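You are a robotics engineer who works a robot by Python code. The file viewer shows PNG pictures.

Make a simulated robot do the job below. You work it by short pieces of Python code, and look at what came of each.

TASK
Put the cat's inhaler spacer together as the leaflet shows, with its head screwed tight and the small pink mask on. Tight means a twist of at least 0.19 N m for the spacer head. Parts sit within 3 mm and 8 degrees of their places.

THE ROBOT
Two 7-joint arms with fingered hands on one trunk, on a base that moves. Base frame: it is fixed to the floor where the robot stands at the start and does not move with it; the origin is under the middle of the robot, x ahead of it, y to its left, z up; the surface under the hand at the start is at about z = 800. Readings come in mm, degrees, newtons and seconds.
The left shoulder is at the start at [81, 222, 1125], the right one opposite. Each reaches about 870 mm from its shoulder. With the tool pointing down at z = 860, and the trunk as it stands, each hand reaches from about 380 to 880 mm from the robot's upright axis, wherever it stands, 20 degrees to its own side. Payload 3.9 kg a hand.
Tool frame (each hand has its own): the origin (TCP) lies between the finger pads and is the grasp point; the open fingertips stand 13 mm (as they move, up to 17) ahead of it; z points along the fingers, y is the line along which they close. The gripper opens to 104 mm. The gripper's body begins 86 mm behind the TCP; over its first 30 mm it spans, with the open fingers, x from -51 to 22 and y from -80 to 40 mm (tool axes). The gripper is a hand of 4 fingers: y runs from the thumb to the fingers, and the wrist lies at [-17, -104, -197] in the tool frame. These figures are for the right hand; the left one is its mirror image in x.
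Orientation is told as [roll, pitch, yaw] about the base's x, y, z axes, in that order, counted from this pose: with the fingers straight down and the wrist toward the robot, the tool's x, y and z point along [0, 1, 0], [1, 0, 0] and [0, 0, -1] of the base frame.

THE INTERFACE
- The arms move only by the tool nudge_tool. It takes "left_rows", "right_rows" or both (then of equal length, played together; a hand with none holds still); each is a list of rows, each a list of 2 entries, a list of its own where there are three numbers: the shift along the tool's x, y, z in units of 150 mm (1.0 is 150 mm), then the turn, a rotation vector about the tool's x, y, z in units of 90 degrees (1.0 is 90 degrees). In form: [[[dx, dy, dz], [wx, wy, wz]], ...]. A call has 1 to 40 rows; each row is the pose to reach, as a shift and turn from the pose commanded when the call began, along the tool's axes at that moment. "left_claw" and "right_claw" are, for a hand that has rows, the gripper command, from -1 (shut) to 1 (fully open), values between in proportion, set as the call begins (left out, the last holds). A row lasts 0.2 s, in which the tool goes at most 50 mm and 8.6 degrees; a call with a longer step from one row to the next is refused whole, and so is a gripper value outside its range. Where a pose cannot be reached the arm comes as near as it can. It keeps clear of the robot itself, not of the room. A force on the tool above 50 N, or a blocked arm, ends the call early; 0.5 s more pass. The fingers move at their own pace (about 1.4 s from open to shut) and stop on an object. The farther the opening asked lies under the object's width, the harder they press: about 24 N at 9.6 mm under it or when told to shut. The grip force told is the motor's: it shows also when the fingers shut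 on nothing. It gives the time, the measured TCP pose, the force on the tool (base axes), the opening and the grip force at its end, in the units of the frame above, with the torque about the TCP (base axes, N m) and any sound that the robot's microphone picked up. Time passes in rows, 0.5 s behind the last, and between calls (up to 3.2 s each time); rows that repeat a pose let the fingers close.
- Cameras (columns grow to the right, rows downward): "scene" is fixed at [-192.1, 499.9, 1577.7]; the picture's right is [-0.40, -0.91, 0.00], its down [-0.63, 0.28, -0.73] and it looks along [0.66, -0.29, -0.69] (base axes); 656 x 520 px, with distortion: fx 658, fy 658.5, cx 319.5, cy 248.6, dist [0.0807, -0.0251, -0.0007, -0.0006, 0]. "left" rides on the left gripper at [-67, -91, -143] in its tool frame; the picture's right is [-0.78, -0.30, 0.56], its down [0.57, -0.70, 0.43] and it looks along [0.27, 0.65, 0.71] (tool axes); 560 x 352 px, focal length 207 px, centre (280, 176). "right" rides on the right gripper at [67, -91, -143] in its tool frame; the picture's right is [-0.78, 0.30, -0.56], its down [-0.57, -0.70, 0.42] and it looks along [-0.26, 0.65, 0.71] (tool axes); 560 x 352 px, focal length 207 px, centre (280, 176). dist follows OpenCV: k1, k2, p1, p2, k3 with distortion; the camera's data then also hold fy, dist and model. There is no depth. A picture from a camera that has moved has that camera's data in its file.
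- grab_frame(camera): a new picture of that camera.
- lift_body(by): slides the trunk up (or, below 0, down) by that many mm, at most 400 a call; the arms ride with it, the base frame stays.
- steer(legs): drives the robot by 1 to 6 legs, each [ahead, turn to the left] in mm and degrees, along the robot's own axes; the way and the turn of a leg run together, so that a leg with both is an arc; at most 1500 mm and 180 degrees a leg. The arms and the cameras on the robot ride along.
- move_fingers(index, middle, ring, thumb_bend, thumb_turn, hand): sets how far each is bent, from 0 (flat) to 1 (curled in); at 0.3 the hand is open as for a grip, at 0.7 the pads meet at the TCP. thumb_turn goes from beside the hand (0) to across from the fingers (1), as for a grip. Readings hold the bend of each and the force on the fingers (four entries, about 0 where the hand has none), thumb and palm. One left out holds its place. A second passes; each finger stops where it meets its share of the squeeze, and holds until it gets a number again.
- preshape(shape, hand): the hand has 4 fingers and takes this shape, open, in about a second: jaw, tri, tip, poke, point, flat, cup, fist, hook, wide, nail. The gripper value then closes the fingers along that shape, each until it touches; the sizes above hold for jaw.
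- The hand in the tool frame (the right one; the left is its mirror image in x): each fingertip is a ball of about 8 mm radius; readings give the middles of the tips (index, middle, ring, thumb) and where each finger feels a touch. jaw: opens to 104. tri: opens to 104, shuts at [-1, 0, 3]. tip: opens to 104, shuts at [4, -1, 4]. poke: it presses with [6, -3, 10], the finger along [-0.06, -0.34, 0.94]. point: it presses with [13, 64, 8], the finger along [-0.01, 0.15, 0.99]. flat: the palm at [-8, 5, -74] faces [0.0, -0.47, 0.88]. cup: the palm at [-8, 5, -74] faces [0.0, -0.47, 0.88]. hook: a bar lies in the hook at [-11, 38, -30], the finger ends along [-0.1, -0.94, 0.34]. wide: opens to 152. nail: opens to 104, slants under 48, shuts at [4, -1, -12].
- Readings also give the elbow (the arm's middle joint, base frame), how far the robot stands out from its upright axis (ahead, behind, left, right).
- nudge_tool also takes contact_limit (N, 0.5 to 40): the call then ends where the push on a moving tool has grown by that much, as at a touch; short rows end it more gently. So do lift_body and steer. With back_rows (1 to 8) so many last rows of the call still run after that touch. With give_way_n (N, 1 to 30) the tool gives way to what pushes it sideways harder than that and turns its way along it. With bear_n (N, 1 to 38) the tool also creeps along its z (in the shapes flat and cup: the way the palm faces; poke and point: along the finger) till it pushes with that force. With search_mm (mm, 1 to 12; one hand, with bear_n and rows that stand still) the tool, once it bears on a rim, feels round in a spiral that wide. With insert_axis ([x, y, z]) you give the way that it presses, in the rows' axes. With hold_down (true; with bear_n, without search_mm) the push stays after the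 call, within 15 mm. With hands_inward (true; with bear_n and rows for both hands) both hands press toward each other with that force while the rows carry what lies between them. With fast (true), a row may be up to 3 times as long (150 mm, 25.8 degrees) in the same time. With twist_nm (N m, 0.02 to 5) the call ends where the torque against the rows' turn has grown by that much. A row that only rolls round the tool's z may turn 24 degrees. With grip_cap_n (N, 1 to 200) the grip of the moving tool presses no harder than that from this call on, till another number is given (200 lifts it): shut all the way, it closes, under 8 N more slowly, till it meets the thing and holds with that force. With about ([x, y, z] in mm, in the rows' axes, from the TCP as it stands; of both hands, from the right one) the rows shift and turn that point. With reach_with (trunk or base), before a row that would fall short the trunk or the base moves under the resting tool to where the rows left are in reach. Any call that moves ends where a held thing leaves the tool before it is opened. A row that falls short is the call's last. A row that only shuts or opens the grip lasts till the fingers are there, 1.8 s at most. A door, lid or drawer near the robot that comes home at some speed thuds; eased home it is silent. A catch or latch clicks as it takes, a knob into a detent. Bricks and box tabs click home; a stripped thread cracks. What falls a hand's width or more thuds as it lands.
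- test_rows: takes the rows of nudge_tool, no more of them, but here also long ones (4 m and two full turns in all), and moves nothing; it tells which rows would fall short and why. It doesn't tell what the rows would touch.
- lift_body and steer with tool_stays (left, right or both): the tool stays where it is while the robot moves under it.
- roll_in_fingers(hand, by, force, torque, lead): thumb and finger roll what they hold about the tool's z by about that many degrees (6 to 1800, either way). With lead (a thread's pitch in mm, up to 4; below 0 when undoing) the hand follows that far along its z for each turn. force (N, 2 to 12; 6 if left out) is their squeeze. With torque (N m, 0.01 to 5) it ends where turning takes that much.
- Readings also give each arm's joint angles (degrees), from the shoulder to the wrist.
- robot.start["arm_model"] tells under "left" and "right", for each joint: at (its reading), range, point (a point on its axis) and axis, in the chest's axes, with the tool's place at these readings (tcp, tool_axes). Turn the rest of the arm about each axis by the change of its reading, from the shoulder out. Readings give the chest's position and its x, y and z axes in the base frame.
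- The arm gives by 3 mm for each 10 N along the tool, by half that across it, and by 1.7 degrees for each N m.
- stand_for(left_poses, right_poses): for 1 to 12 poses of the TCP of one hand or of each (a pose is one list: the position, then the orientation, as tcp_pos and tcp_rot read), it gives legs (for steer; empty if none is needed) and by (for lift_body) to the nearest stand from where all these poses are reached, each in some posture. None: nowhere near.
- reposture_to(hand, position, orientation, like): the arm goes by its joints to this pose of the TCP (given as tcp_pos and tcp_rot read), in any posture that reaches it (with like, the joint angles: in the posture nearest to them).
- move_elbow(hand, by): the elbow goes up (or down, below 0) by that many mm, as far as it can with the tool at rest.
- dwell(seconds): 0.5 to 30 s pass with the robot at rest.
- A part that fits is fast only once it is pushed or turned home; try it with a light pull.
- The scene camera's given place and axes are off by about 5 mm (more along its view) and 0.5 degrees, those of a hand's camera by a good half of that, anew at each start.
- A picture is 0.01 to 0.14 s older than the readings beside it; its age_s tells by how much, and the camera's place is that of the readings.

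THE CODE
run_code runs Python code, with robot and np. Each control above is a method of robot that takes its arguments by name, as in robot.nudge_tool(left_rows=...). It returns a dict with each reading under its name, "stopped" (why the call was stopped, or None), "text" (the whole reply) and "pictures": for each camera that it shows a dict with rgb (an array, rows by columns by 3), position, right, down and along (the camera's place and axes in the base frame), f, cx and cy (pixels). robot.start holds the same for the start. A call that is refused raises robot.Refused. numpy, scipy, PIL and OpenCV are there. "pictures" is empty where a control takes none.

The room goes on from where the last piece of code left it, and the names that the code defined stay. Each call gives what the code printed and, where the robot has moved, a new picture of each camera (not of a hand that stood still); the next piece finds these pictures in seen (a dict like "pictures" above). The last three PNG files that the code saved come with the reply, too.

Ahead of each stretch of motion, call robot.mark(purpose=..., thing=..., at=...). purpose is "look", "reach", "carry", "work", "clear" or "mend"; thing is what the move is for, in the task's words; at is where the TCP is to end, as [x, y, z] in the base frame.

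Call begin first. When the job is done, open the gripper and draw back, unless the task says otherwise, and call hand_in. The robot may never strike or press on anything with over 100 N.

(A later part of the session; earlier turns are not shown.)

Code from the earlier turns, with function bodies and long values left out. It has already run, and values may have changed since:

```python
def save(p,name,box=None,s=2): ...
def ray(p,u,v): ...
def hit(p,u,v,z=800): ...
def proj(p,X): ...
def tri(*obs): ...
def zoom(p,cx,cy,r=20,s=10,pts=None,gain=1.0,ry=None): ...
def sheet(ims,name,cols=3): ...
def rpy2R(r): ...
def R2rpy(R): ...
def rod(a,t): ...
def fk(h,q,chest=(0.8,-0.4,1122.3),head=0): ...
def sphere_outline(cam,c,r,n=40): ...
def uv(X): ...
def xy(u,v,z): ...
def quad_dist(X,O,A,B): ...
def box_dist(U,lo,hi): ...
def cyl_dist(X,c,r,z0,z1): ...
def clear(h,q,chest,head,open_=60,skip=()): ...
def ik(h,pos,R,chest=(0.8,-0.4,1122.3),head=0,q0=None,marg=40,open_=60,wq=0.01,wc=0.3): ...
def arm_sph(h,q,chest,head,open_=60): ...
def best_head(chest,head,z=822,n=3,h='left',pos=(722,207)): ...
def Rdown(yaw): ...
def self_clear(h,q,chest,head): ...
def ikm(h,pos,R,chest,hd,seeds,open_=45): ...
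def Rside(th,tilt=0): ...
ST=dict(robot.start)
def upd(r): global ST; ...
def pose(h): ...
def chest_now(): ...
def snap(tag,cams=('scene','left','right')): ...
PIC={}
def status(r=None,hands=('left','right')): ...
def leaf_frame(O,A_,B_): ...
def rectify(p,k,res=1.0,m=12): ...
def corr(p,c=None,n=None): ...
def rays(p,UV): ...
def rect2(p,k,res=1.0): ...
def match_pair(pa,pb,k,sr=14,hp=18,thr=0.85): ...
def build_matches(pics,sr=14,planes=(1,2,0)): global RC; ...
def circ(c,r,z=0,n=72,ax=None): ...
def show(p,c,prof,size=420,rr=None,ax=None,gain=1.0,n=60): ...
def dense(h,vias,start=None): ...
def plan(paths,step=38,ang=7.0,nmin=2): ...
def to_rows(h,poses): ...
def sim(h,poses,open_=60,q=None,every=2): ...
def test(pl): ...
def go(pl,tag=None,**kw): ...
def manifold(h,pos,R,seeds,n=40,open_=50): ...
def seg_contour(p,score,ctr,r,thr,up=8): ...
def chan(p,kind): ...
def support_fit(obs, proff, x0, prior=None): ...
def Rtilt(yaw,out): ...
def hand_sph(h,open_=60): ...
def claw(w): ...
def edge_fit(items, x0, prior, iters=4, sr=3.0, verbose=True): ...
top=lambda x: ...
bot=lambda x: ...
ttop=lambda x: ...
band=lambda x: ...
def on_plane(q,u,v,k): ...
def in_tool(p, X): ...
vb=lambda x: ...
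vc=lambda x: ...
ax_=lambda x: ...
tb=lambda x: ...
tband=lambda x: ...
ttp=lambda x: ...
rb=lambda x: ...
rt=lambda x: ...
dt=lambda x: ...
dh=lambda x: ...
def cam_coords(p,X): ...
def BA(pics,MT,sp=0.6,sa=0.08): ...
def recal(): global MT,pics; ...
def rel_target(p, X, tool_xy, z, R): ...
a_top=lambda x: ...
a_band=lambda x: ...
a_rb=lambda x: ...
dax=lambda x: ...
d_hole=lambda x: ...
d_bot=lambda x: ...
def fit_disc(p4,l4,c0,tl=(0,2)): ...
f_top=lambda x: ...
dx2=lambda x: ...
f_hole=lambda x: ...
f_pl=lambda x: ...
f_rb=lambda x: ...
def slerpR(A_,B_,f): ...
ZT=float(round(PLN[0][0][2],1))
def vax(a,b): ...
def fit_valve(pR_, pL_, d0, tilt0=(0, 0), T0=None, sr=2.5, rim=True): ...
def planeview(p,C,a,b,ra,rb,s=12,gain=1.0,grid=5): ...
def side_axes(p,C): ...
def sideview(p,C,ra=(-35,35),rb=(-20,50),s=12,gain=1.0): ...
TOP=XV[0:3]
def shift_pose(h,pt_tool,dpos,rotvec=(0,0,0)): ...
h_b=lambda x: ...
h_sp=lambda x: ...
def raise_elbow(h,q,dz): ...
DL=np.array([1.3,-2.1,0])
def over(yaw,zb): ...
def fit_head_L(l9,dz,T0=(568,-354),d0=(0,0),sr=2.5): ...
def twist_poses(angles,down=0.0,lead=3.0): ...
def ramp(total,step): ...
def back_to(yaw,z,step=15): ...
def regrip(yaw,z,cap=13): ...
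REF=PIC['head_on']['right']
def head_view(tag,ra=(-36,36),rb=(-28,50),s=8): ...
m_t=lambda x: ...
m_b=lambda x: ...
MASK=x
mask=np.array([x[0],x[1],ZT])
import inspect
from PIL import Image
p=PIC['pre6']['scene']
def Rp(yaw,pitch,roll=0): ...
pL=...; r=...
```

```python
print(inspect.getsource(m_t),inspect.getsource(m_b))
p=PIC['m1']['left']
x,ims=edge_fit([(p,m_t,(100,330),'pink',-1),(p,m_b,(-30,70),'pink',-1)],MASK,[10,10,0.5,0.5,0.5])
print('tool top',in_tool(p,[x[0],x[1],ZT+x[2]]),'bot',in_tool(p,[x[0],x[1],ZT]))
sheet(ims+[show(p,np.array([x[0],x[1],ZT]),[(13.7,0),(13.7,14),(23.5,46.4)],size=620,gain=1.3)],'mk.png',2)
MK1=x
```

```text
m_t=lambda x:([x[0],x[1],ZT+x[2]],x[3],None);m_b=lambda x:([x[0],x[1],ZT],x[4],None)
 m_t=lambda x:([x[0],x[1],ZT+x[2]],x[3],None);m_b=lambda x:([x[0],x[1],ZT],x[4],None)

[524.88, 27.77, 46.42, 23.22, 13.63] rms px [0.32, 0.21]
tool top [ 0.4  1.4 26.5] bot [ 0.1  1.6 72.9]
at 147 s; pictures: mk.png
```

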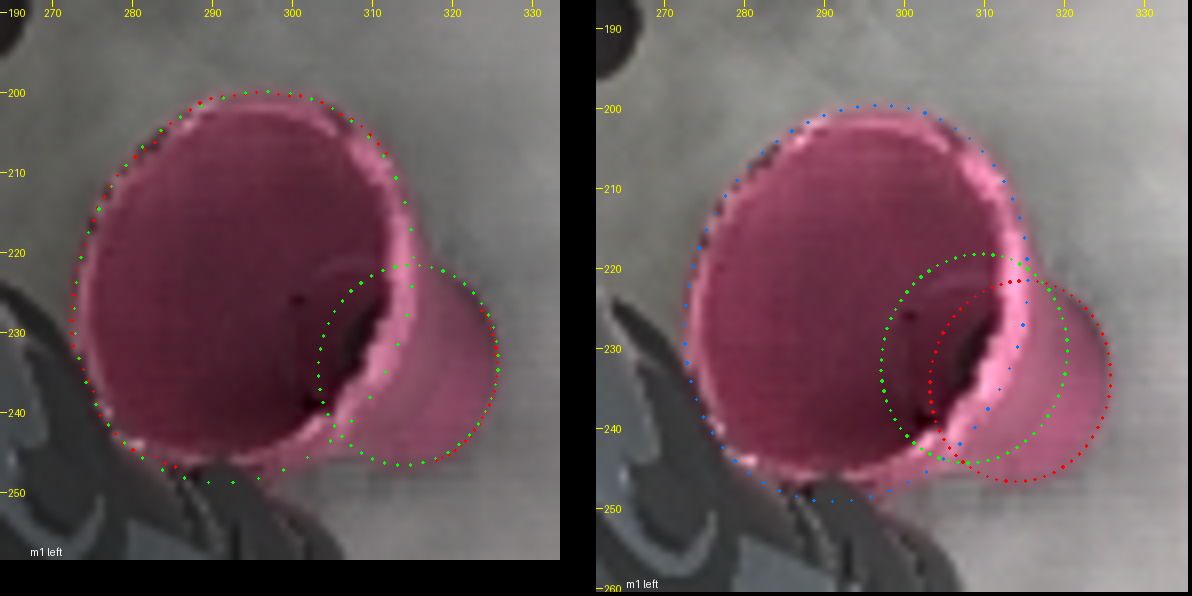

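```python
G6=np.array([524.8,28.1,815.0])
pl=plan({'left':[(G6,Rdown(4))]},step=20);print(len(pl['left']));test(pl);sim('left',pl['left'],open_=41,every=1)
robot.mark(purpose='reach',thing='small pink mask',at=G6.tolist())
r=go(pl,'m2')
p=PIC['m2']['left']
c=np.array([MK1[0],MK1[1],ZT])
sheet([show(p,c,[(13.7,0),(13.7,14),(23.5,46.4)],size=700,gain=1.3,rr=58),zoom(PIC['m2']['scene'],404,222,35,10,gain=1.3)],'mk.png',2)
```

```text
6
every row is in reach
left fingertips at the last pose, as now bent (base frame): [[566.0, 21.0, 810.0], [566.0, 42.0, 811.0], [517.0, 58.0, 869.0], [486.0, 25.0, 812.0]]
0 [523.7  27.2 868.1] [  85.   79. -122.  140.   24.  -71.  127.] 0.0 elb [ 423.  329. 1256.] [28, 41, 293, 56, 56] 142
1 [523.9  27.3 858. ] [  84.   78. -123.  139.   23.  -70.  129.] 0.0 elb [ 426.  326. 1251.] [26, 37, 291, 46, 53] 142
2 [524.2  27.6 843.3] [  82.   76. -123.  137.   21.  -70.  130.] 0.0 elb [ 430.  321. 1243.] [24, 30, 289, 31, 50] 143
3 [524.5  27.9 828.5] [  80.   74. -124.  135.   19.  -69.  132.] 0.0 elb [ 434.  316. 1235.] [22, 22, 287, 16, 49] 144
4 [524.7  28.  818.4] [  79.   73. -124.  133.   18.  -69.  133.] 0.0 elb [ 437.  313. 1229.] [22, 17, 286, 6, 49] 144
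5 [524.8  28.1 815. ] [  79.   73. -124.  133.   18.  -69.  133.] 0.0 elb [ 437.  312. 1227.] [22, 15, 285, 3, 49] 144
stopped: None t 149.1
  * right_touch : [[8.8, 20.3, 4.0], [-11.5, 21.3, 4.4], None, [-0.3, -25.4, 2.6]]
  * left joints allow a turn about the tool's z of : [360.0, -60.0]
left pos [526.8, 27.8, 815.5] rot [-0.3, 0.0, 4.1] F [0.6, 0.0, 0.1] T [-0.02, 0.0, 0.02] w 66.5 gf 0.1 tri
   q [78.2, 72.8, -123.6, 132.5, 17.2, -68.4, 133.3] elbow [437.2, 314.1, 1226.9] ff [0.0, 0.1, 0.0, 0.1, 0.0, 0.0] {'leaf1': 22, 'leaf2': 16, 'wall': 287, 'table': 3, 'abs': 49}
   tips [[-10.4, 38.9, 4.7], [10.7, 39.8, 4.1], [30.1, -7.1, -53.9], [-0.4, -41.0, 3.2]]
chest [  21.2   -5.1 1196.3] -21.9
at 149 s; pictures: scene, left, mk.png
```

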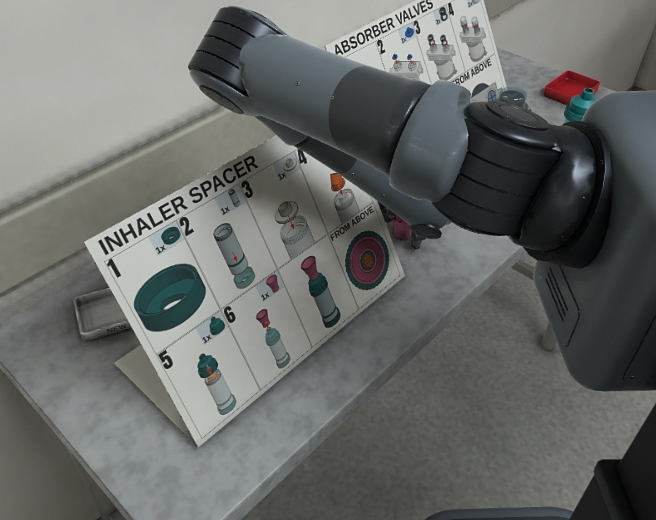

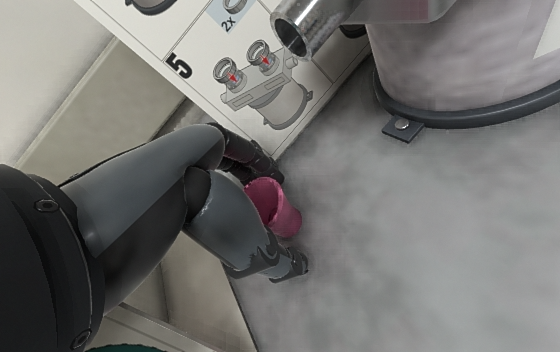

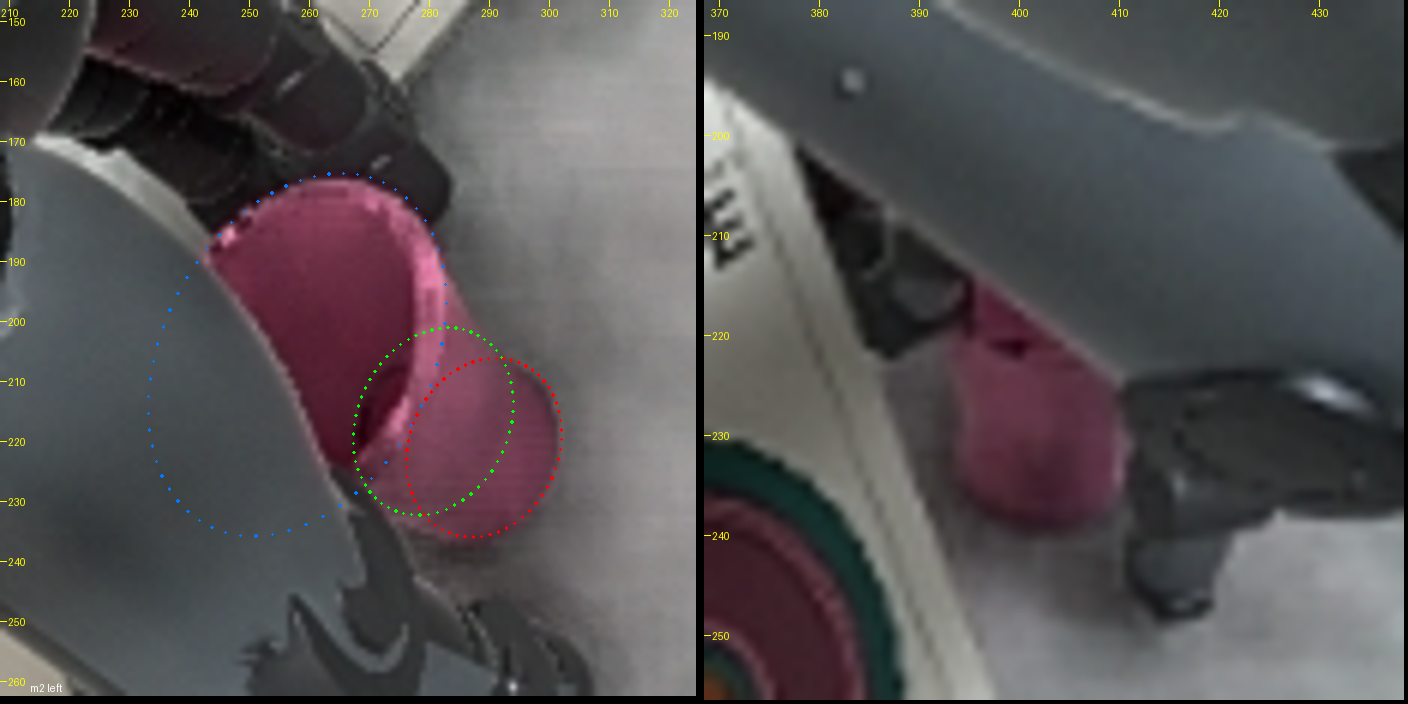

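```python
p=PIC['m2']['left']
x,ims=edge_fit([(p,m_t,(255,335),'pink',-1),(p,m_b,(-30,90),'pink',-1)],MK1,[10,10,0.3,0.2,0.2])
tt,tb=in_tool(p,[x[0],x[1],ZT+x[2]]),in_tool(p,[x[0],x[1],ZT]);print('tool top',tt,'bot',tb, tb+DL)
off=(tb+DL)[:2]-np.array([0.5,-2.0]);print(off)
if np.abs(off).max()<2.5:
    robot.mark(purpose='reach',thing='small pink mask',at=ST['left_tcp_pos'])
    r=upd(robot.nudge_tool(left_rows=[[[0,0,0],[0,0,0]]],left_claw=-1,grip_cap_n=18));status(r,('left',));snap('m3')
    p=PIC['m3']['left']
    sheet([show(p,np.array([x[0],x[1],ZT]),[(13.7,0),(13.7,14),(23.5,46.4)],size=700,gain=1.3,rr=58),zoom(PIC['m3']['scene'],404,222,35,10,gain=1.3)],'mk.png',2)
```

```text
[524.22, 28.62, 46.5, 23.75, 13.69] rms px [0.24, 0.15]
tool top [  0.8  -2.5 -29.6] bot [ 1.1 -2.5 16.9] [ 2.4 -4.6 16.9]
[ 1.9 -2.6]
at 149 s; pictures: none, as the robot has not moved
```

```python
sh=[1.4/150,-2.0/150,0.3/150]
robot.mark(purpose='reach',thing='small pink mask',at=[524.7,29.0,815.2])
r=upd(robot.nudge_tool(left_rows=[[sh,[0,0,0]]]*3,left_claw=-1,grip_cap_n=18));status(r,('left',));snap('m3')
p=PIC['m3']['left']
sheet([show(p,np.array([x[0],x[1],ZT]),[(13.7,0),(13.7,14),(23.5,46.4)],size=700,gain=1.3,rr=58),zoom(PIC['m3']['scene'],404,222,35,10,gain=1.3)],'mk.png',2)
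```

```text
stopped: None t 150.2
  * left_mean force : [-0.24, -0.06, -0.05]
  * right_mean force : [-0.09, 0.0, 0.73]
  * right_touch : [[8.2, 19.6, 3.6], [-11.1, 20.1, 3.7], None, [-0.1, -25.8, 2.8]]
  * left joints allow a turn about the tool's z of : [360.0, -60.0]
left pos [523.2, 29.3, 814.4] rot [-0.3, 0.0, 4.1] F [0.4, -0.7, -0.1] T [0.0, 0.01, 0.0] w 41.9 gf 0.1 tri
   q [78.0, 73.0, -123.7, 132.7, 16.9, -68.6, 133.4] elbow [436.4, 315.3, 1228.7] ff [0.0, 0.0, 0.0, 0.0, 0.1, 0.1] {'leaf1': 20, 'leaf2': 28, 'wall': 287, 'table': 3, 'abs': 51}
   tips [[-9.4, 30.8, 4.9], [11.7, 25.2, 4.3], [30.1, -7.1, -53.9], [0.0, -32.0, 2.8]]
chest [  21.2   -5.  1196.3] -21.9
at 151 s; pictures: scene, left, mk.png
```

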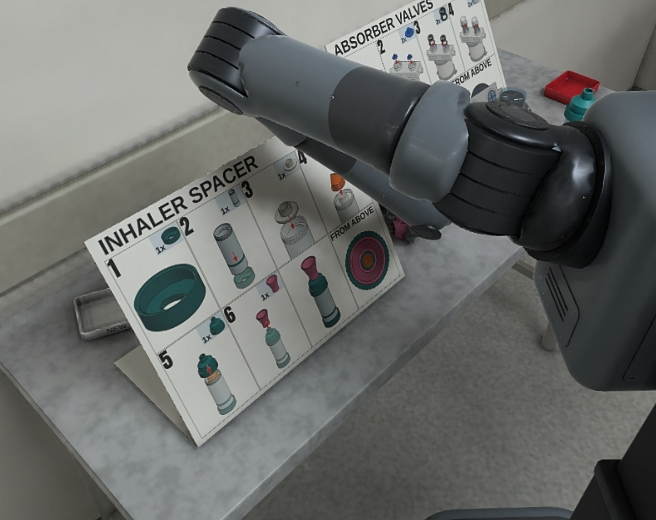

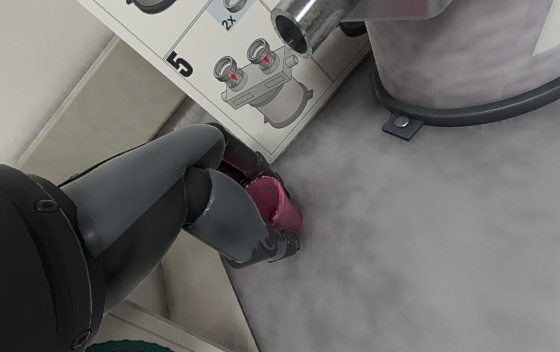

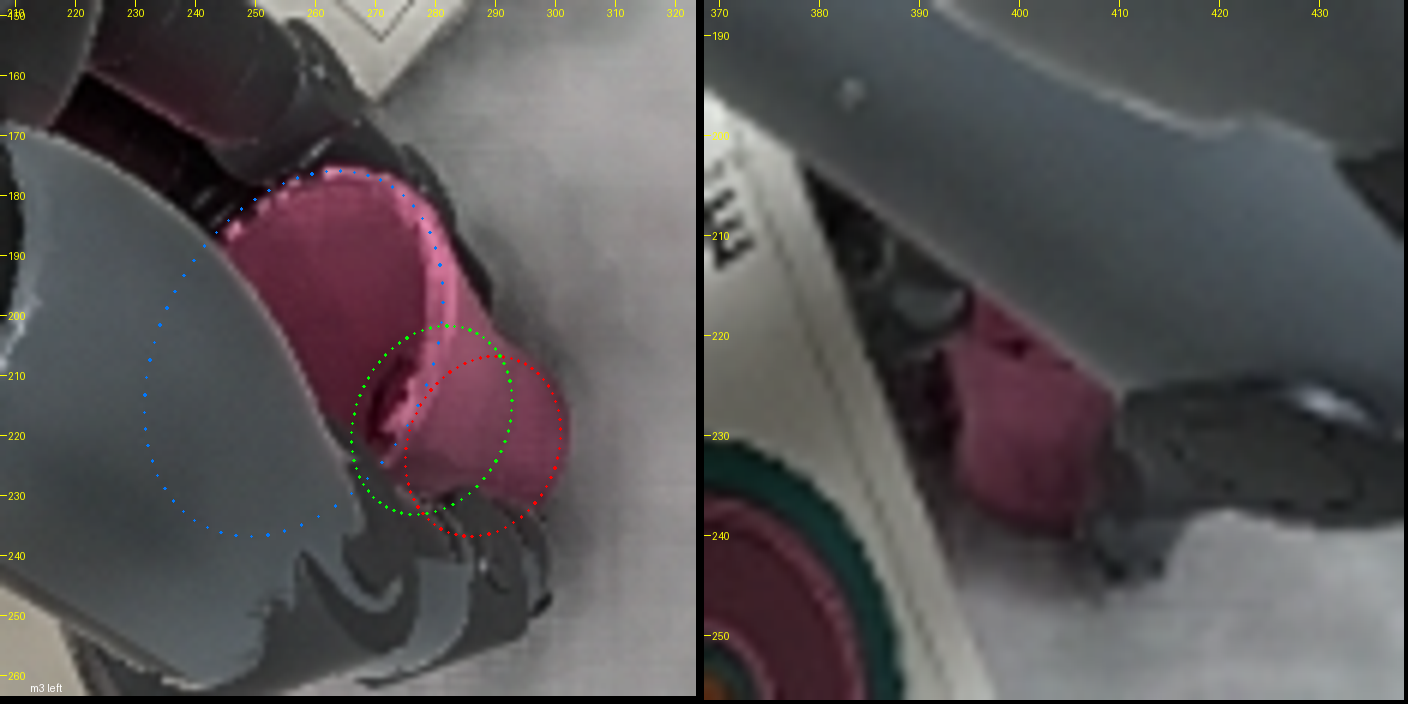

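```python
g=robot.grab_frame(camera='left');print({k:v for k,v in g.items() if k!='pictures'})
snap('m4');p=PIC['m4']['left']
sheet([show(p,np.array([x[0],x[1],ZT]),[(13.7,0),(13.7,14),(23.5,46.4)],size=700,gain=1.3,rr=58),zoom(PIC['m4']['scene'],404,222,35,10,gain=1.3)],'mk.png',2)
```

```text
{'stopped': None, 'text': 'taken', 'taken': ''}
at 151 s; pictures: mk.png
```

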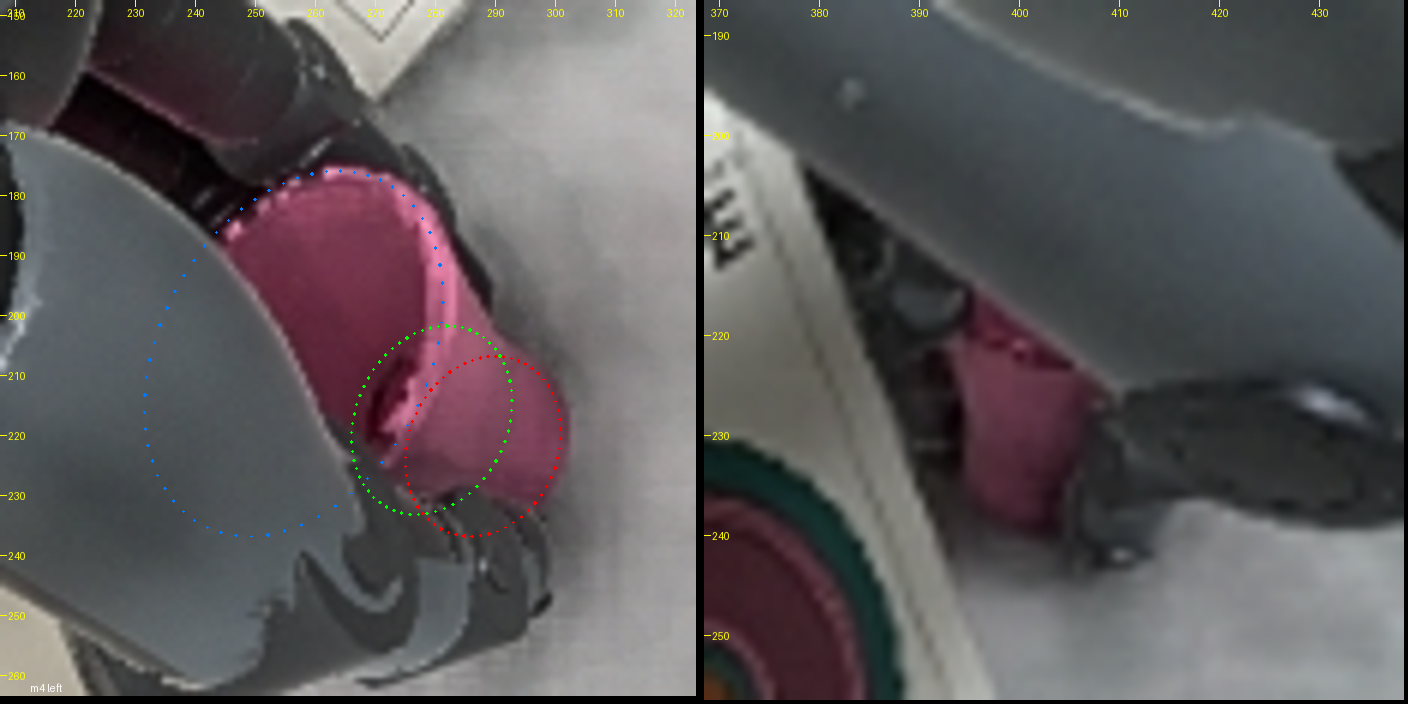

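```python
r=upd(robot.dwell(seconds=0.5));status(r,('left',));snap('m5');p=PIC['m5']['left']
x,ims=edge_fit([(p,m_t,(255,335),'pink',-1),(p,m_b,(-30,20),'pink',-1)],MK1,[10,10,0.1,0.1,0.1])
tt,tb=in_tool(p,[x[0],x[1],ZT+x[2]]),in_tool(p,[x[0],x[1],ZT]);print('tool top',tt,'bot',tb, tb+DL)
sheet([show(p,np.array([x[0],x[1],ZT]),[(13.7,0),(13.7,14),(23.5,46.4)],size=700,gain=1.3,rr=58),zoom(PIC['m5']['scene'],404,222,35,10,gain=1.3)],'mk.png',2)
```

```text
stopped: None t 151.4
  * left_mean force : [-0.27, 0.17, 0.65]
  * left_touch : [[-6.3, 10.6, 3.5], [7.2, 6.5, 4.4], None, [0.3, -16.0, 3.2]]
  * right_mean force : [-0.31, -0.13, 0.54]
  * right_touch : [[8.3, 20.1, 3.8], [-11.1, 21.1, 3.9], None, [-0.2, -25.3, 3.2]]
left pos [523.1, 29.3, 814.5] rot [-0.3, 0.0, 4.1] F [-0.2, -0.5, 0.7] T [-0.02, 0.0, -0.02] w 16.5 gf 17.9 tri
   q [78.0, 73.0, -123.7, 132.7, 16.9, -68.6, 133.4] elbow [436.4, 315.3, 1228.7] ff [8.7, 6.6, 0.0, 0.1, 15.3, 0.0] {'leaf1': 20, 'leaf2': 34, 'wall': 287, 'table': 3, 'abs': 51}
   tips [[-7.6, 15.7, 4.1], [10.9, 10.8, 3.4], [30.5, -7.4, -56.1], [-0.1, -21.5, 3.2]]
chest [  21.2   -5.  1196.3] -21.9
[525.18, 27.3, 46.39, 23.28, 13.55] rms px [0.3, 0.61]
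tool top [ -2.3   1.9 -30.5] bot [-2.1  1.9 15.9] [-0.8 -0.2 15.9]
at 151 s; pictures: scene, mk.png
```

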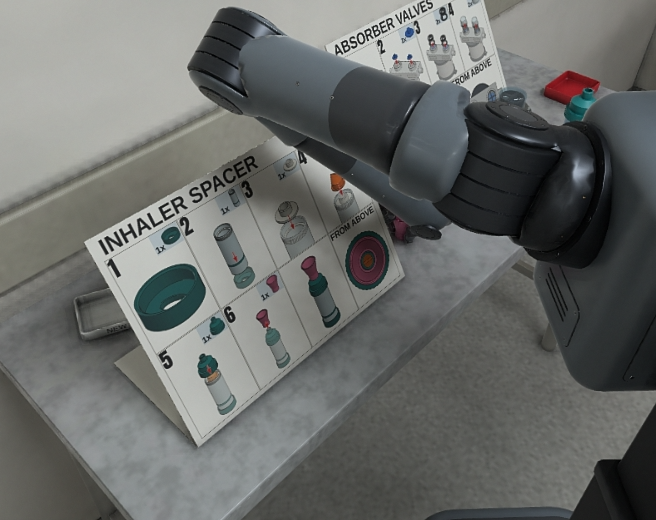

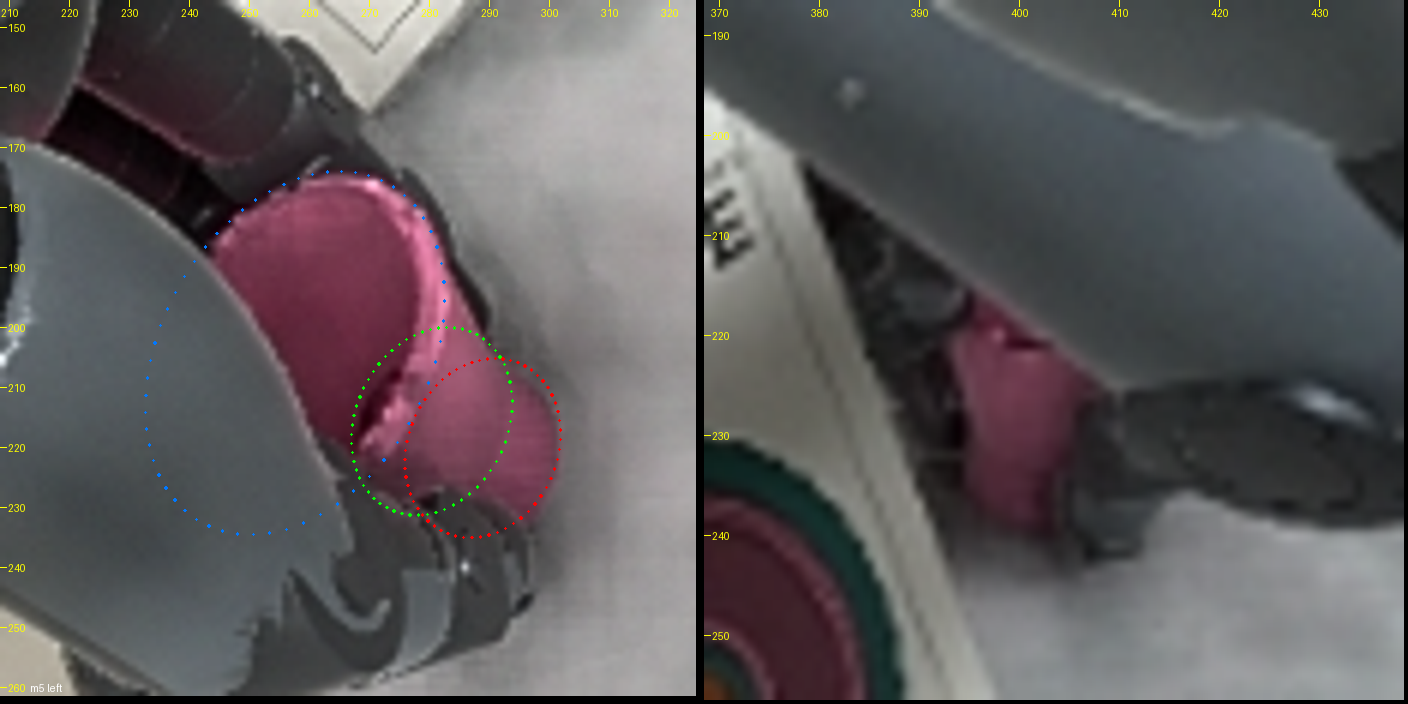

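```python
pL,RL=pose('left')
H6=np.array([571.4,-353.7,986.0])
path=[(pL+[0,0,58],Rp(4,0)),([548,15,958],Rp(2,9)),([563,-60,1030],Rp(-8,6)),([572,-220,1044],Rdown(-34)),([571.5,-335,1018],Rdown(-54)),(H6,Rdown(-58))]
pl=plan({'left':path},step=36);print(len(pl['left']));test(pl);q=sim('left',pl['left'],open_=22,every=1)
```

```text
19
every row is in reach
left fingertips at the last pose, as now bent (base frame): [[574.0, -370.0, 983.0], [588.0, -357.0, 983.0], [594.0, -331.0, 1043.0], [562.0, -334.0, 984.0]]
0 [523.1  29.3 822.3] [  79.   74. -124.  134.   17.  -69.  133.] 0.0 elb [ 433.  316. 1231.] [20, 36, 288, 10, 51] 143
1 [523.1  29.3 845.6] [  81.   77. -123.  137.   20.  -70.  130.] 0.0 elb [ 427.  324. 1244.] [21, 47, 291, 34, 53] 141
2 [523.5  29.2 879.8] [  86.   81. -121.  141.   25.  -71.  126.] 0.0 elb [ 415.  336. 1262.] [28, 63, 297, 68, 61] 142
3 [531.7  25.8 912.7] [ 105.   81. -133.  142.   37.  -64.  123.] 0.1 elb [ 407.  325. 1313.] [38, 68, 289, 99, 56] 160
4 [543.7  19.1 944. ] [ 111.   84. -130.  141.   51.  -62.  113.] 0.0 elb [ 397.  329. 1327.] [50, 72, 277, 129, 54] 182
5 [551.7   7.1 974.8] [ 115.   84. -127.  139.   62.  -61.  106.] 0.0 elb [ 392.  327. 1339.] [68, 83, 271, 159, 56] 198
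6 [ 556.7  -13.9 1001.2] [ 118.   82. -124.  137.   67.  -62.  102.] 0.0 elb [ 394.  316. 1351.] [95, 98, 274, 186, 50] 201
7 [ 560.8  -40.6 1022.2] [ 119.   78. -121.  135.   70.  -62.  100.] 0.0 elb [ 399.  300. 1361.] [127, 115, 281, 207, 39] 202
8 [ 564.2  -72.8 1032.3] [ 120.   73. -119.  133.   69.  -60.   99.] 0.0 elb [ 408.  278. 1367.] [160, 130, 291, 218, 37] 204
9 [ 567.1 -106.5 1037.2] [ 119.   69. -117.  130.   68.  -58.   98.] 0.0 elb [ 417.  255. 1370.] [193, 142, 301, 224, 42] 210
10 [ 569.4 -140.4 1040.6] [ 118.   64. -116.  126.   67.  -55.   96.] 0.0 elb [ 424.  232. 1370.] [224, 153, 312, 228, 49] 210
11 [ 571.1 -174.5 1042.8] [ 118.   59. -114.  121.   68.  -52.   92.] 0.0 elb [ 431.  208. 1369.] [231, 165, 324, 231, 48] 213
12 [ 571.9 -208.7 1043.9] [ 117.   54. -112.  116.   68.  -49.   87.] 0.0 elb [ 436.  185. 1366.] [238, 177, 334, 232, 49] 211
13 [ 572.  -242.9 1042.9] [ 115.   50. -111.  111.   71.  -45.   81.] 0.0 elb [ 440.  161. 1361.] [239, 188, 339, 231, 49] 205
14 [ 571.8 -276.7 1038. ] [ 114.   44. -109.  105.   73.  -42.   74.] 0.0 elb [ 443.  134. 1352.] [239, 198, 345, 226, 56] 201
15 [ 571.6 -309.8 1029.3] [ 112.   39. -108.   98.   77.  -39.   67.] 0.0 elb [ 445.  107. 1339.] [240, 205, 354, 217, 68] 197
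16 [ 571.5 -339.8 1013.7] [ 109.   33. -106.   90.   80.  -37.   58.] 0.0 elb [ 446.   81. 1320.] [235, 209, 363, 202, 85] 196
17 [ 571.4 -350.8  993.2] [ 107.   30. -107.   87.   80.  -35.   56.] 0.0 elb [ 447.   69. 1305.] [224, 203, 366, 181, 86] 198
18 [ 571.4 -353.7  986. ] [ 106.   29. -107.   86.   80.  -34.   55.] 0.0 elb [ 448.   66. 1300.] [221, 201, 367, 174, 84] 199
at 151 s; pictures: scene
```

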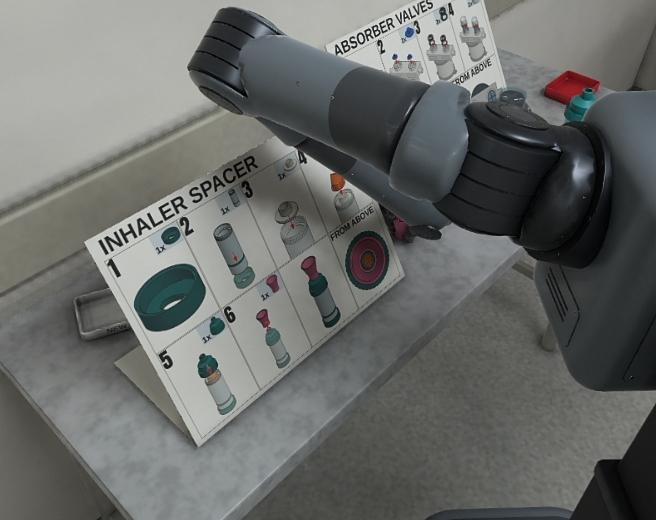

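```python
path=[(pL+[3,0,52],Rp(4,2)),([551,15,955],Rp(2,10)),([564,-60,1030],Rp(-8,6)),([572,-220,1044],Rdown(-34)),([571.5,-335,1018],Rdown(-54)),(H6,Rdown(-58))]
pl=plan({'left':path},step=36);test(pl);q=sim('left',pl['left'][:8],open_=22,every=1)
robot.mark(purpose='carry',thing='small pink mask',at=H6.tolist())
r=go(pl,'m6');status(None,('right',))
head_view('m6',(-45,45),(-25,105),7).save('hv.png')
zoom(PIC['m6']['left'],290,222,65,6,gain=1.2).save('l.png')
```

```text
every row is in reach
left fingertips at the last pose, as now bent (base frame): [[574.0, -370.0, 983.0], [588.0, -357.0, 983.0], [594.0, -331.0, 1043.0], [562.0, -334.0, 984.0]]
0 [523.2  29.3 822.3] [  79.   74. -124.  134.   18.  -69.  132.] 0.0 elb [ 433.  316. 1232.] [20, 35, 288, 10, 51] 144
1 [524.3  29.3 845.5] [  82.   77. -123.  137.   22.  -69.  129.] 0.0 elb [ 426.  324. 1246.] [22, 45, 291, 33, 52] 146
2 [528.   28.9 879.4] [  87.   82. -121.  140.   30.  -68.  123.] 0.0 elb [ 414.  336. 1266.] [28, 56, 292, 66, 62] 153
3 [537.4  25.2 911.9] [  92.   85. -118.  141.   41.  -66.  116.] 0.0 elb [ 404.  342. 1284.] [38, 61, 282, 98, 57] 170
4 [548.1  18.3 943.6] [  97.   86. -114.  139.   53.  -66.  108.] 0.0 elb [ 398.  343. 1298.] [51, 67, 272, 128, 55] 191
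5 [554.6   5.9 974.5] [ 101.   86. -111.  138.   62.  -66.  102.] 0.0 elb [ 397.  340. 1310.] [69, 80, 268, 159, 54] 202
6 [ 558.8  -14.9 1001.1] [ 104.   84. -109.  137.   66.  -68.   99.] 0.0 elb [ 401.  329. 1319.] [96, 97, 272, 186, 50] 205
7 [ 562.2  -41.3 1022.4] [ 106.   80. -106.  135.   68.  -68.   98.] 0.0 elb [ 409.  313. 1327.] [128, 114, 280, 208, 39] 205
stopped: None t 155.7
  * left_touch : [[-4.7, 10.5, 4.0], [8.0, 7.1, 3.1], None, [-0.2, -15.9, 3.5]]
  * right_touch : [[9.2, 19.8, 4.2], [-11.9, 19.7, 3.7], None, [0.8, -25.9, 2.7]]
  * left joints allow a turn about the tool's z of : [60.0, -90.0]
left pos [572.5, -354.4, 985.6] rot [0.2, 0.2, -57.9] F [0.8, 0.0, -0.4] T [-0.02, -0.03, 0.0] w 14.2 gf 17.6 tri
   q [100.5, 30.1, -99.5, 85.3, 75.7, -40.1, 52.6] elbow [453.5, 72.2, 1277.0] ff [11.1, 8.6, 0.0, 0.0, 17.6, 0.1] {'leaf1': 193, 'leaf2': 201, 'wall': 355, 'table': 174, 'abs': 89}
   tips [[-8.4, 15.4, 4.8], [11.2, 9.9, 3.9], [30.2, -4.2, -64.0], [1.0, -21.2, 2.9]]
chest [  20.6   -4.5 1195.3] -21.9
right pos [568.0, -357.1, 853.9] rot [78.0, 0.2, -58.4] F [0.1, -0.2, -0.1] T [0.03, 0.01, 0.04] w 36.3 gf 20.0 tri
   q [5.6, 29.2, -19.2, 84.8, -136.5, 1.0, -110.9] elbow [6.6, -381.1, 941.3] ff [9.9, 10.3, 0.0, 0.0, 20.0, 0.1] {'leaf1': 414, 'leaf2': 150, 'wall': 446, 'table': 15, 'abs': 83}
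   tips [[9.0, 24.9, 4.5], [-10.4, 25.4, 3.9], [-29.9, -3.9, -64.6], [-0.2, -31.7, 2.9]]
chest [  20.6   -4.5 1195.3] -21.9
at 156 s; pictures: scene, left, hv.png, l.png
```

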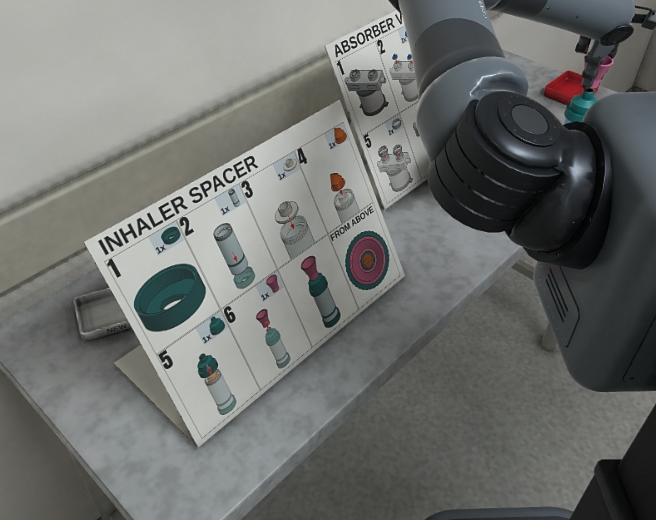

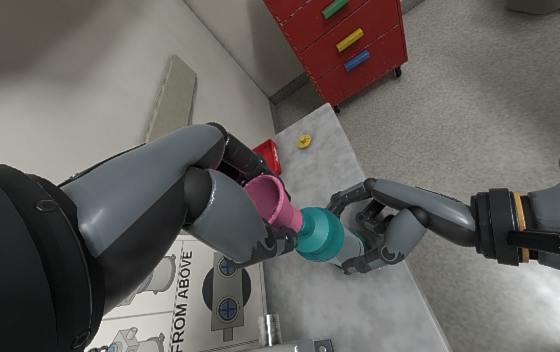

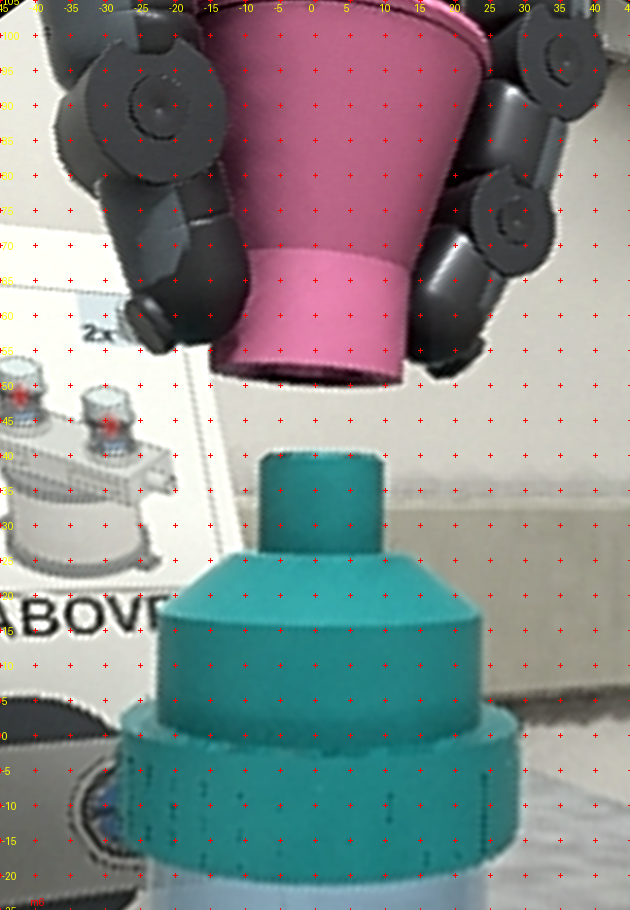

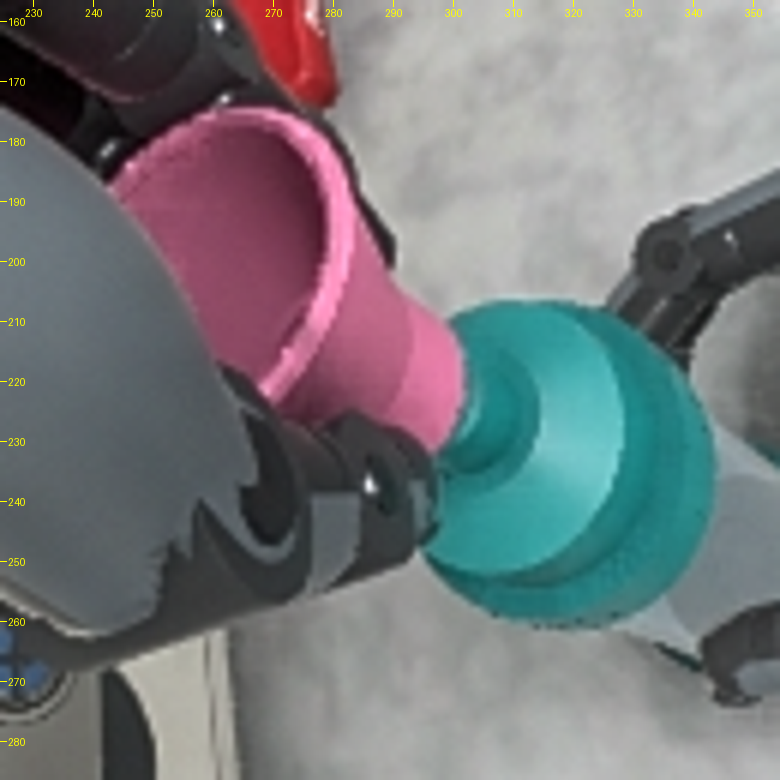

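```python
pR=dict(REF);pR['rgb']=PIC['m6']['right']['rgb'];pLc=PIC['m6']['left']
print(side_axes(pR,TOP))
head_view('m6',(-26,28),(22,76),20).save('hv.png')
u=proj(corr(pR),np.array([TOP+[0,0,65]]))[0];print(u)
zoom(pR,u[0],u[1],62,7,gain=1.3).save('r.png')
```

```text
(array([-0., -1.,  0.]), array([ 1., -0.,  0.]))
[135.7 105.5]
at 156 s; pictures: hv.png, r.png
```

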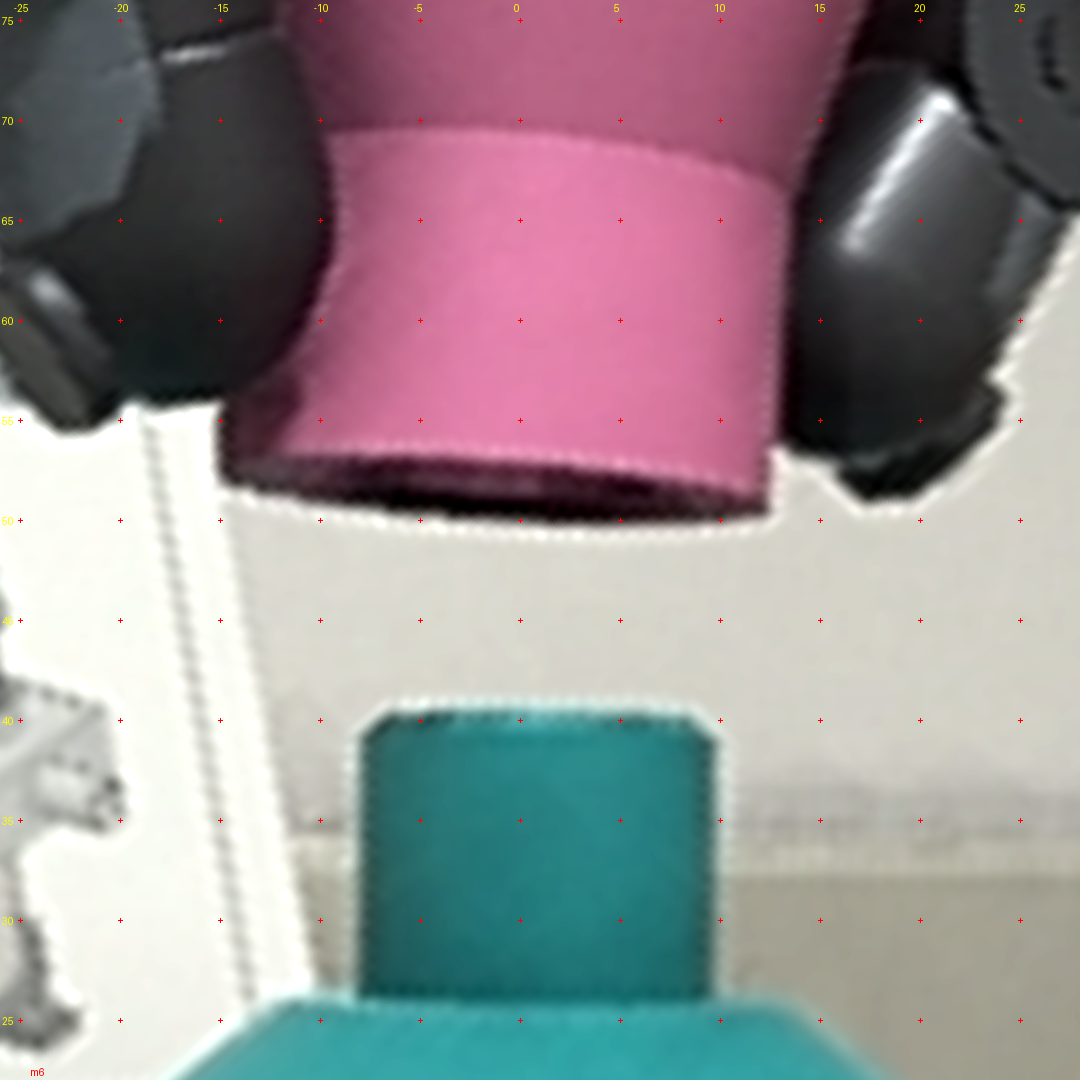

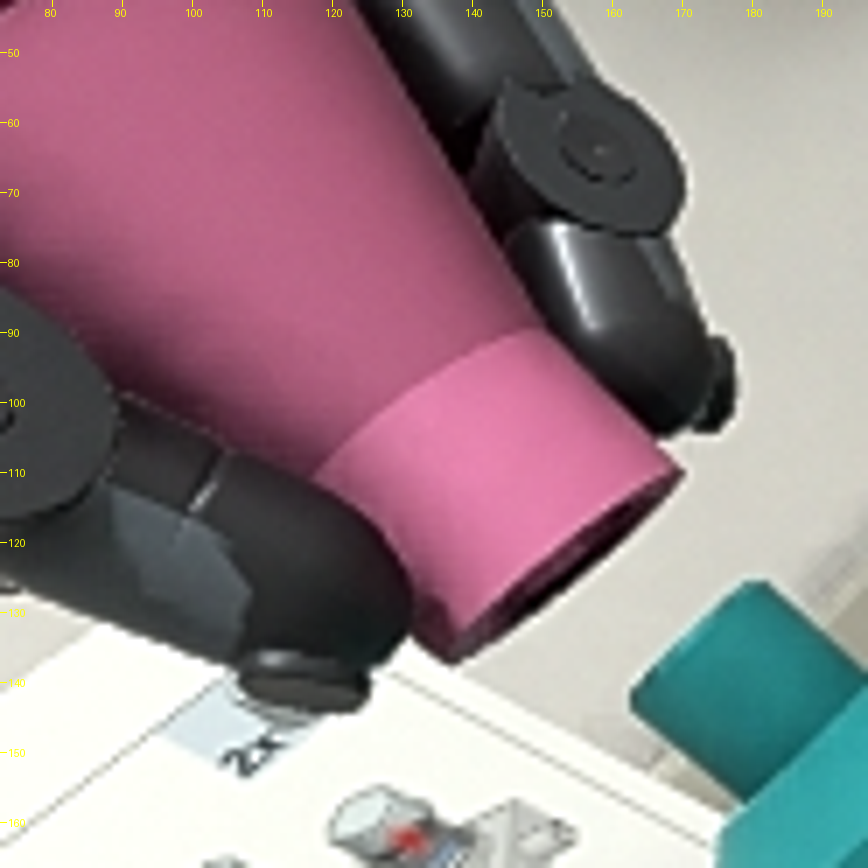

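```python
def AX(x): 
    a=np.array([np.tan(np.radians(x[0])),np.tan(np.radians(x[1])),1.]);return a/np.linalg.norm(a)
def fit6(tag,m0,h0=None,verbose=True):
    pR=dict(REF);pR['rgb']=PIC[tag]['right']['rgb'];pLc=PIC[tag]['left']
    # x: head(3), mask bottom rel. to head ref(3), tilt(2), left-picture shift(3), collar h, lip h, lip r
    def hd(r,z,L): return lambda x:(x[0:3]+[0,0,z]+(x[8:11] if L else 0),r,None)
    def mk(r,h,L): return lambda x:(x[0:3]+x[3:6]+AX(x[6:8])*(h if not callable(h) else h(x))+(x[8:11] if L else 0),(r if not callable(r) else r(x)),AX(x[6:8]))
    it=[(pR,mk(13.7,0,0),(0,100),'white',1),(pR,mk(13.7,0,0),(200,255),'white',1),(pR,mk(13.7,lambda x:x[11],0),(205,255),'white',-1),
        (pR,hd(23.2,17.2,0),(30,80),'white',-1),(pR,hd(28.4,-16.5,0),(20,95),'white',1),
        (pLc,mk(13.7,0,1),(-50,25),'pink',-1),(pLc,mk(13.7,lambda x:x[11],1),(-25,35),'white',1),(pLc,mk(lambda x:x[13],lambda x:x[12],1),(235,325),'white',0),
        (pLc,hd(23.2,17.2,1),(-50,100),'white',-1),(pLc,hd(28.4,-16.5,1),(-45,70),'white',1),(pLc,hd(13.0,26.2,1),(-50,60),'white',1)]
    x0=np.concatenate([h0 if h0 is not None else TOP+[0,-0.9,0],m0,[0,0,0,15.8,45.0,23.5]])
    return edge_fit(it,x0,[0.3,3,1,5,5,5,5,5,5,5,1,1,1,0.4],sr=2.5,iters=5,verbose=verbose)
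X6,ims=fit6('m6',[0,2.2,51.4,-0.5,-3.8]);sheet(ims,'f.png',2)
```

```text
[569.81, -353.12, 919.59, 1.34, 1.93, 50.64, -0.37, -3.56, 1.14, -3.87, -3.91, 15.17, 48.21, 23.59] rms px [0.16, 0.16, 0.1, 0.21, 0.64, 0.27, 0.27, 0.32, 0.42, 0.8, 0.12]
at 156 s; pictures: f.png
```

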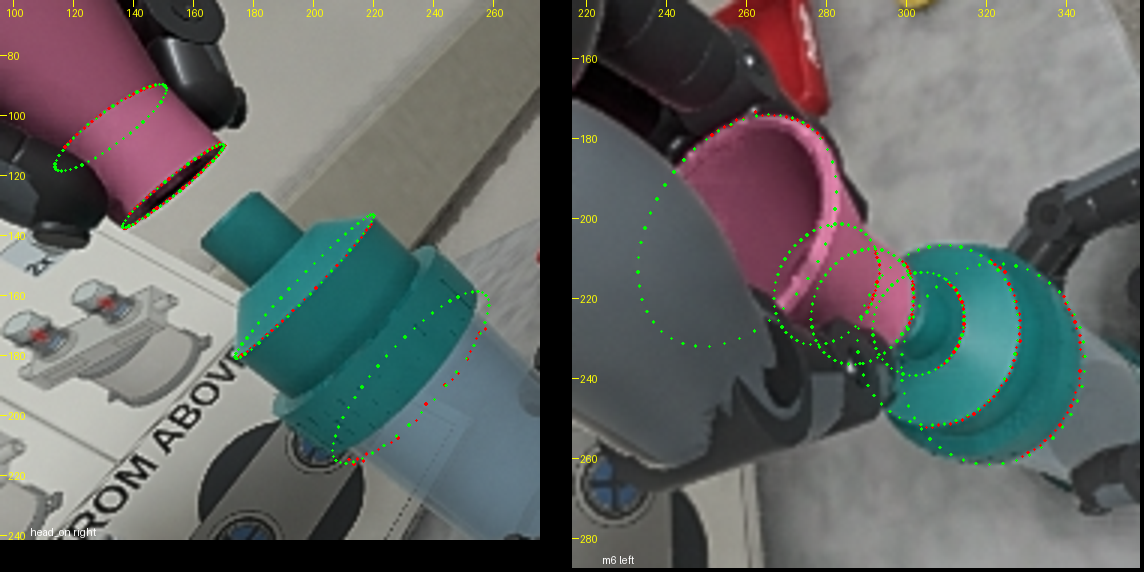

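```python
def fit6(tag,m0,h0=None,verbose=True,sr=2.5,skip=()):
    pR=dict(REF);pR['rgb']=PIC[tag]['right']['rgb'];pLc=PIC[tag]['left']
    val=lambda v,x: v(x) if callable(v) else v
    def hd(r,z,L): return lambda x:(x[0:3]+[0,0,val(z,x)]+(x[8:11] if L else 0),val(r,x),None)
    def mk(r,h,L): return lambda x:(x[0:3]+x[3:6]+AX(x[6:8])*val(h,x)+(x[8:11] if L else 0),val(r,x),AX(x[6:8]))
    g=lambda i:(lambda x:x[i])
    it=[(pR,mk(13.7,0,0),(0,100),'white',1),(pR,mk(13.7,0,0),(200,255),'white',1),(pR,mk(13.7,g(11),0),(205,255),'white',-1),
        (pR,hd(23.2,g(14),0),(30,80),'white',-1),(pR,hd(28.4,g(15),0),(20,95),'white',1),
        (pLc,mk(13.7,0,1),(-50,25),'white',0),(pLc,mk(13.7,g(11),1),(-25,35),'white',1),(pLc,mk(g(13),g(12),1),(235,325),'white',0),
        (pLc,hd(23.2,g(14),1),(-50,100),'white',-1),(pLc,hd(28.4,g(15),1),(-45,70),'white',1),(pLc,hd(g(16),26.1,1),(-50,60),'white',1),
        (pLc,hd(28.4,g(17),1),(-100,-50),'white',1),(pLc,hd(28.4,g(17),1),(75,110),'white',0)]
    it=[v for i,v in enumerate(it) if i not in skip]
    x0=np.concatenate([h0 if h0 is not None else TOP+[0,-0.9,0],m0,[0,-2,0,15.3,45.5,23.5,18.1,-12,13,3.5]])
    return edge_fit(it,x0,[0.1,3,0.05,5,5,5,5,5,5,5,1,1,1,0.4,1,2,0.3,1],sr=sr,iters=5,verbose=verbose)
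X6,ims=fit6('m6',[1,2.0,51.4,-0.5,-3.6],skip=(11,12));sheet(ims,'f.png',2)
X6b,_=fit6('m6',[1,2.0,51.4,-0.5,-3.6],skip=(5,11,12))
X6c,_=fit6('m6',[1,2.0,51.4,-0.5,-3.6],skip=(7,11,12))
X6d,_=fit6('m6',[1,2.0,51.4,-0.5,-3.6],skip=(7,9,11,12))
```

```text
[569.83, -353.33, 918.76, 0.89, 2.2, 51.43, -0.43, -3.48, -0.75, -2.91, 0.02, 15.13, 46.78, 23.27, 18.04, -11.89, 12.68, 3.5] rms px [0.14, 0.15, 0.1, 0.17, 0.21, 0.26, 0.18, 0.31, 0.26, 0.25, 0.1]
[569.83, -353.49, 918.76, 1.03, 2.42, 51.46, -0.46, -3.56, -0.66, -2.77, -0.18, 15.13, 46.85, 23.46, 18.04, -11.89, 12.68, 3.5] rms px [0.14, 0.12, 0.08, 0.16, 0.22, 0.2, 0.31, 0.27, 0.25, 0.1]
[569.83, -353.29, 918.76, 0.9, 2.15, 51.43, -0.43, -3.53, -0.72, -2.97, -0.07, 15.13, 45.5, 23.5, 18.04, -11.87, 12.67, 3.5] rms px [0.15, 0.14, 0.1, 0.18, 0.21, 0.24, 0.19, 0.26, 0.25, 0.1]
[569.84, -353.32, 918.76, 0.94, 2.2, 51.44, -0.44, -3.53, -1.2, -2.82, 0.66, 15.13, 45.5, 23.5, 18.05, -11.9, 12.59, 3.5] rms px [0.15, 0.14, 0.09, 0.17, 0.21, 0.25, 0.16, 0.21, 0.13]
at 156 s; pictures: f.png
```

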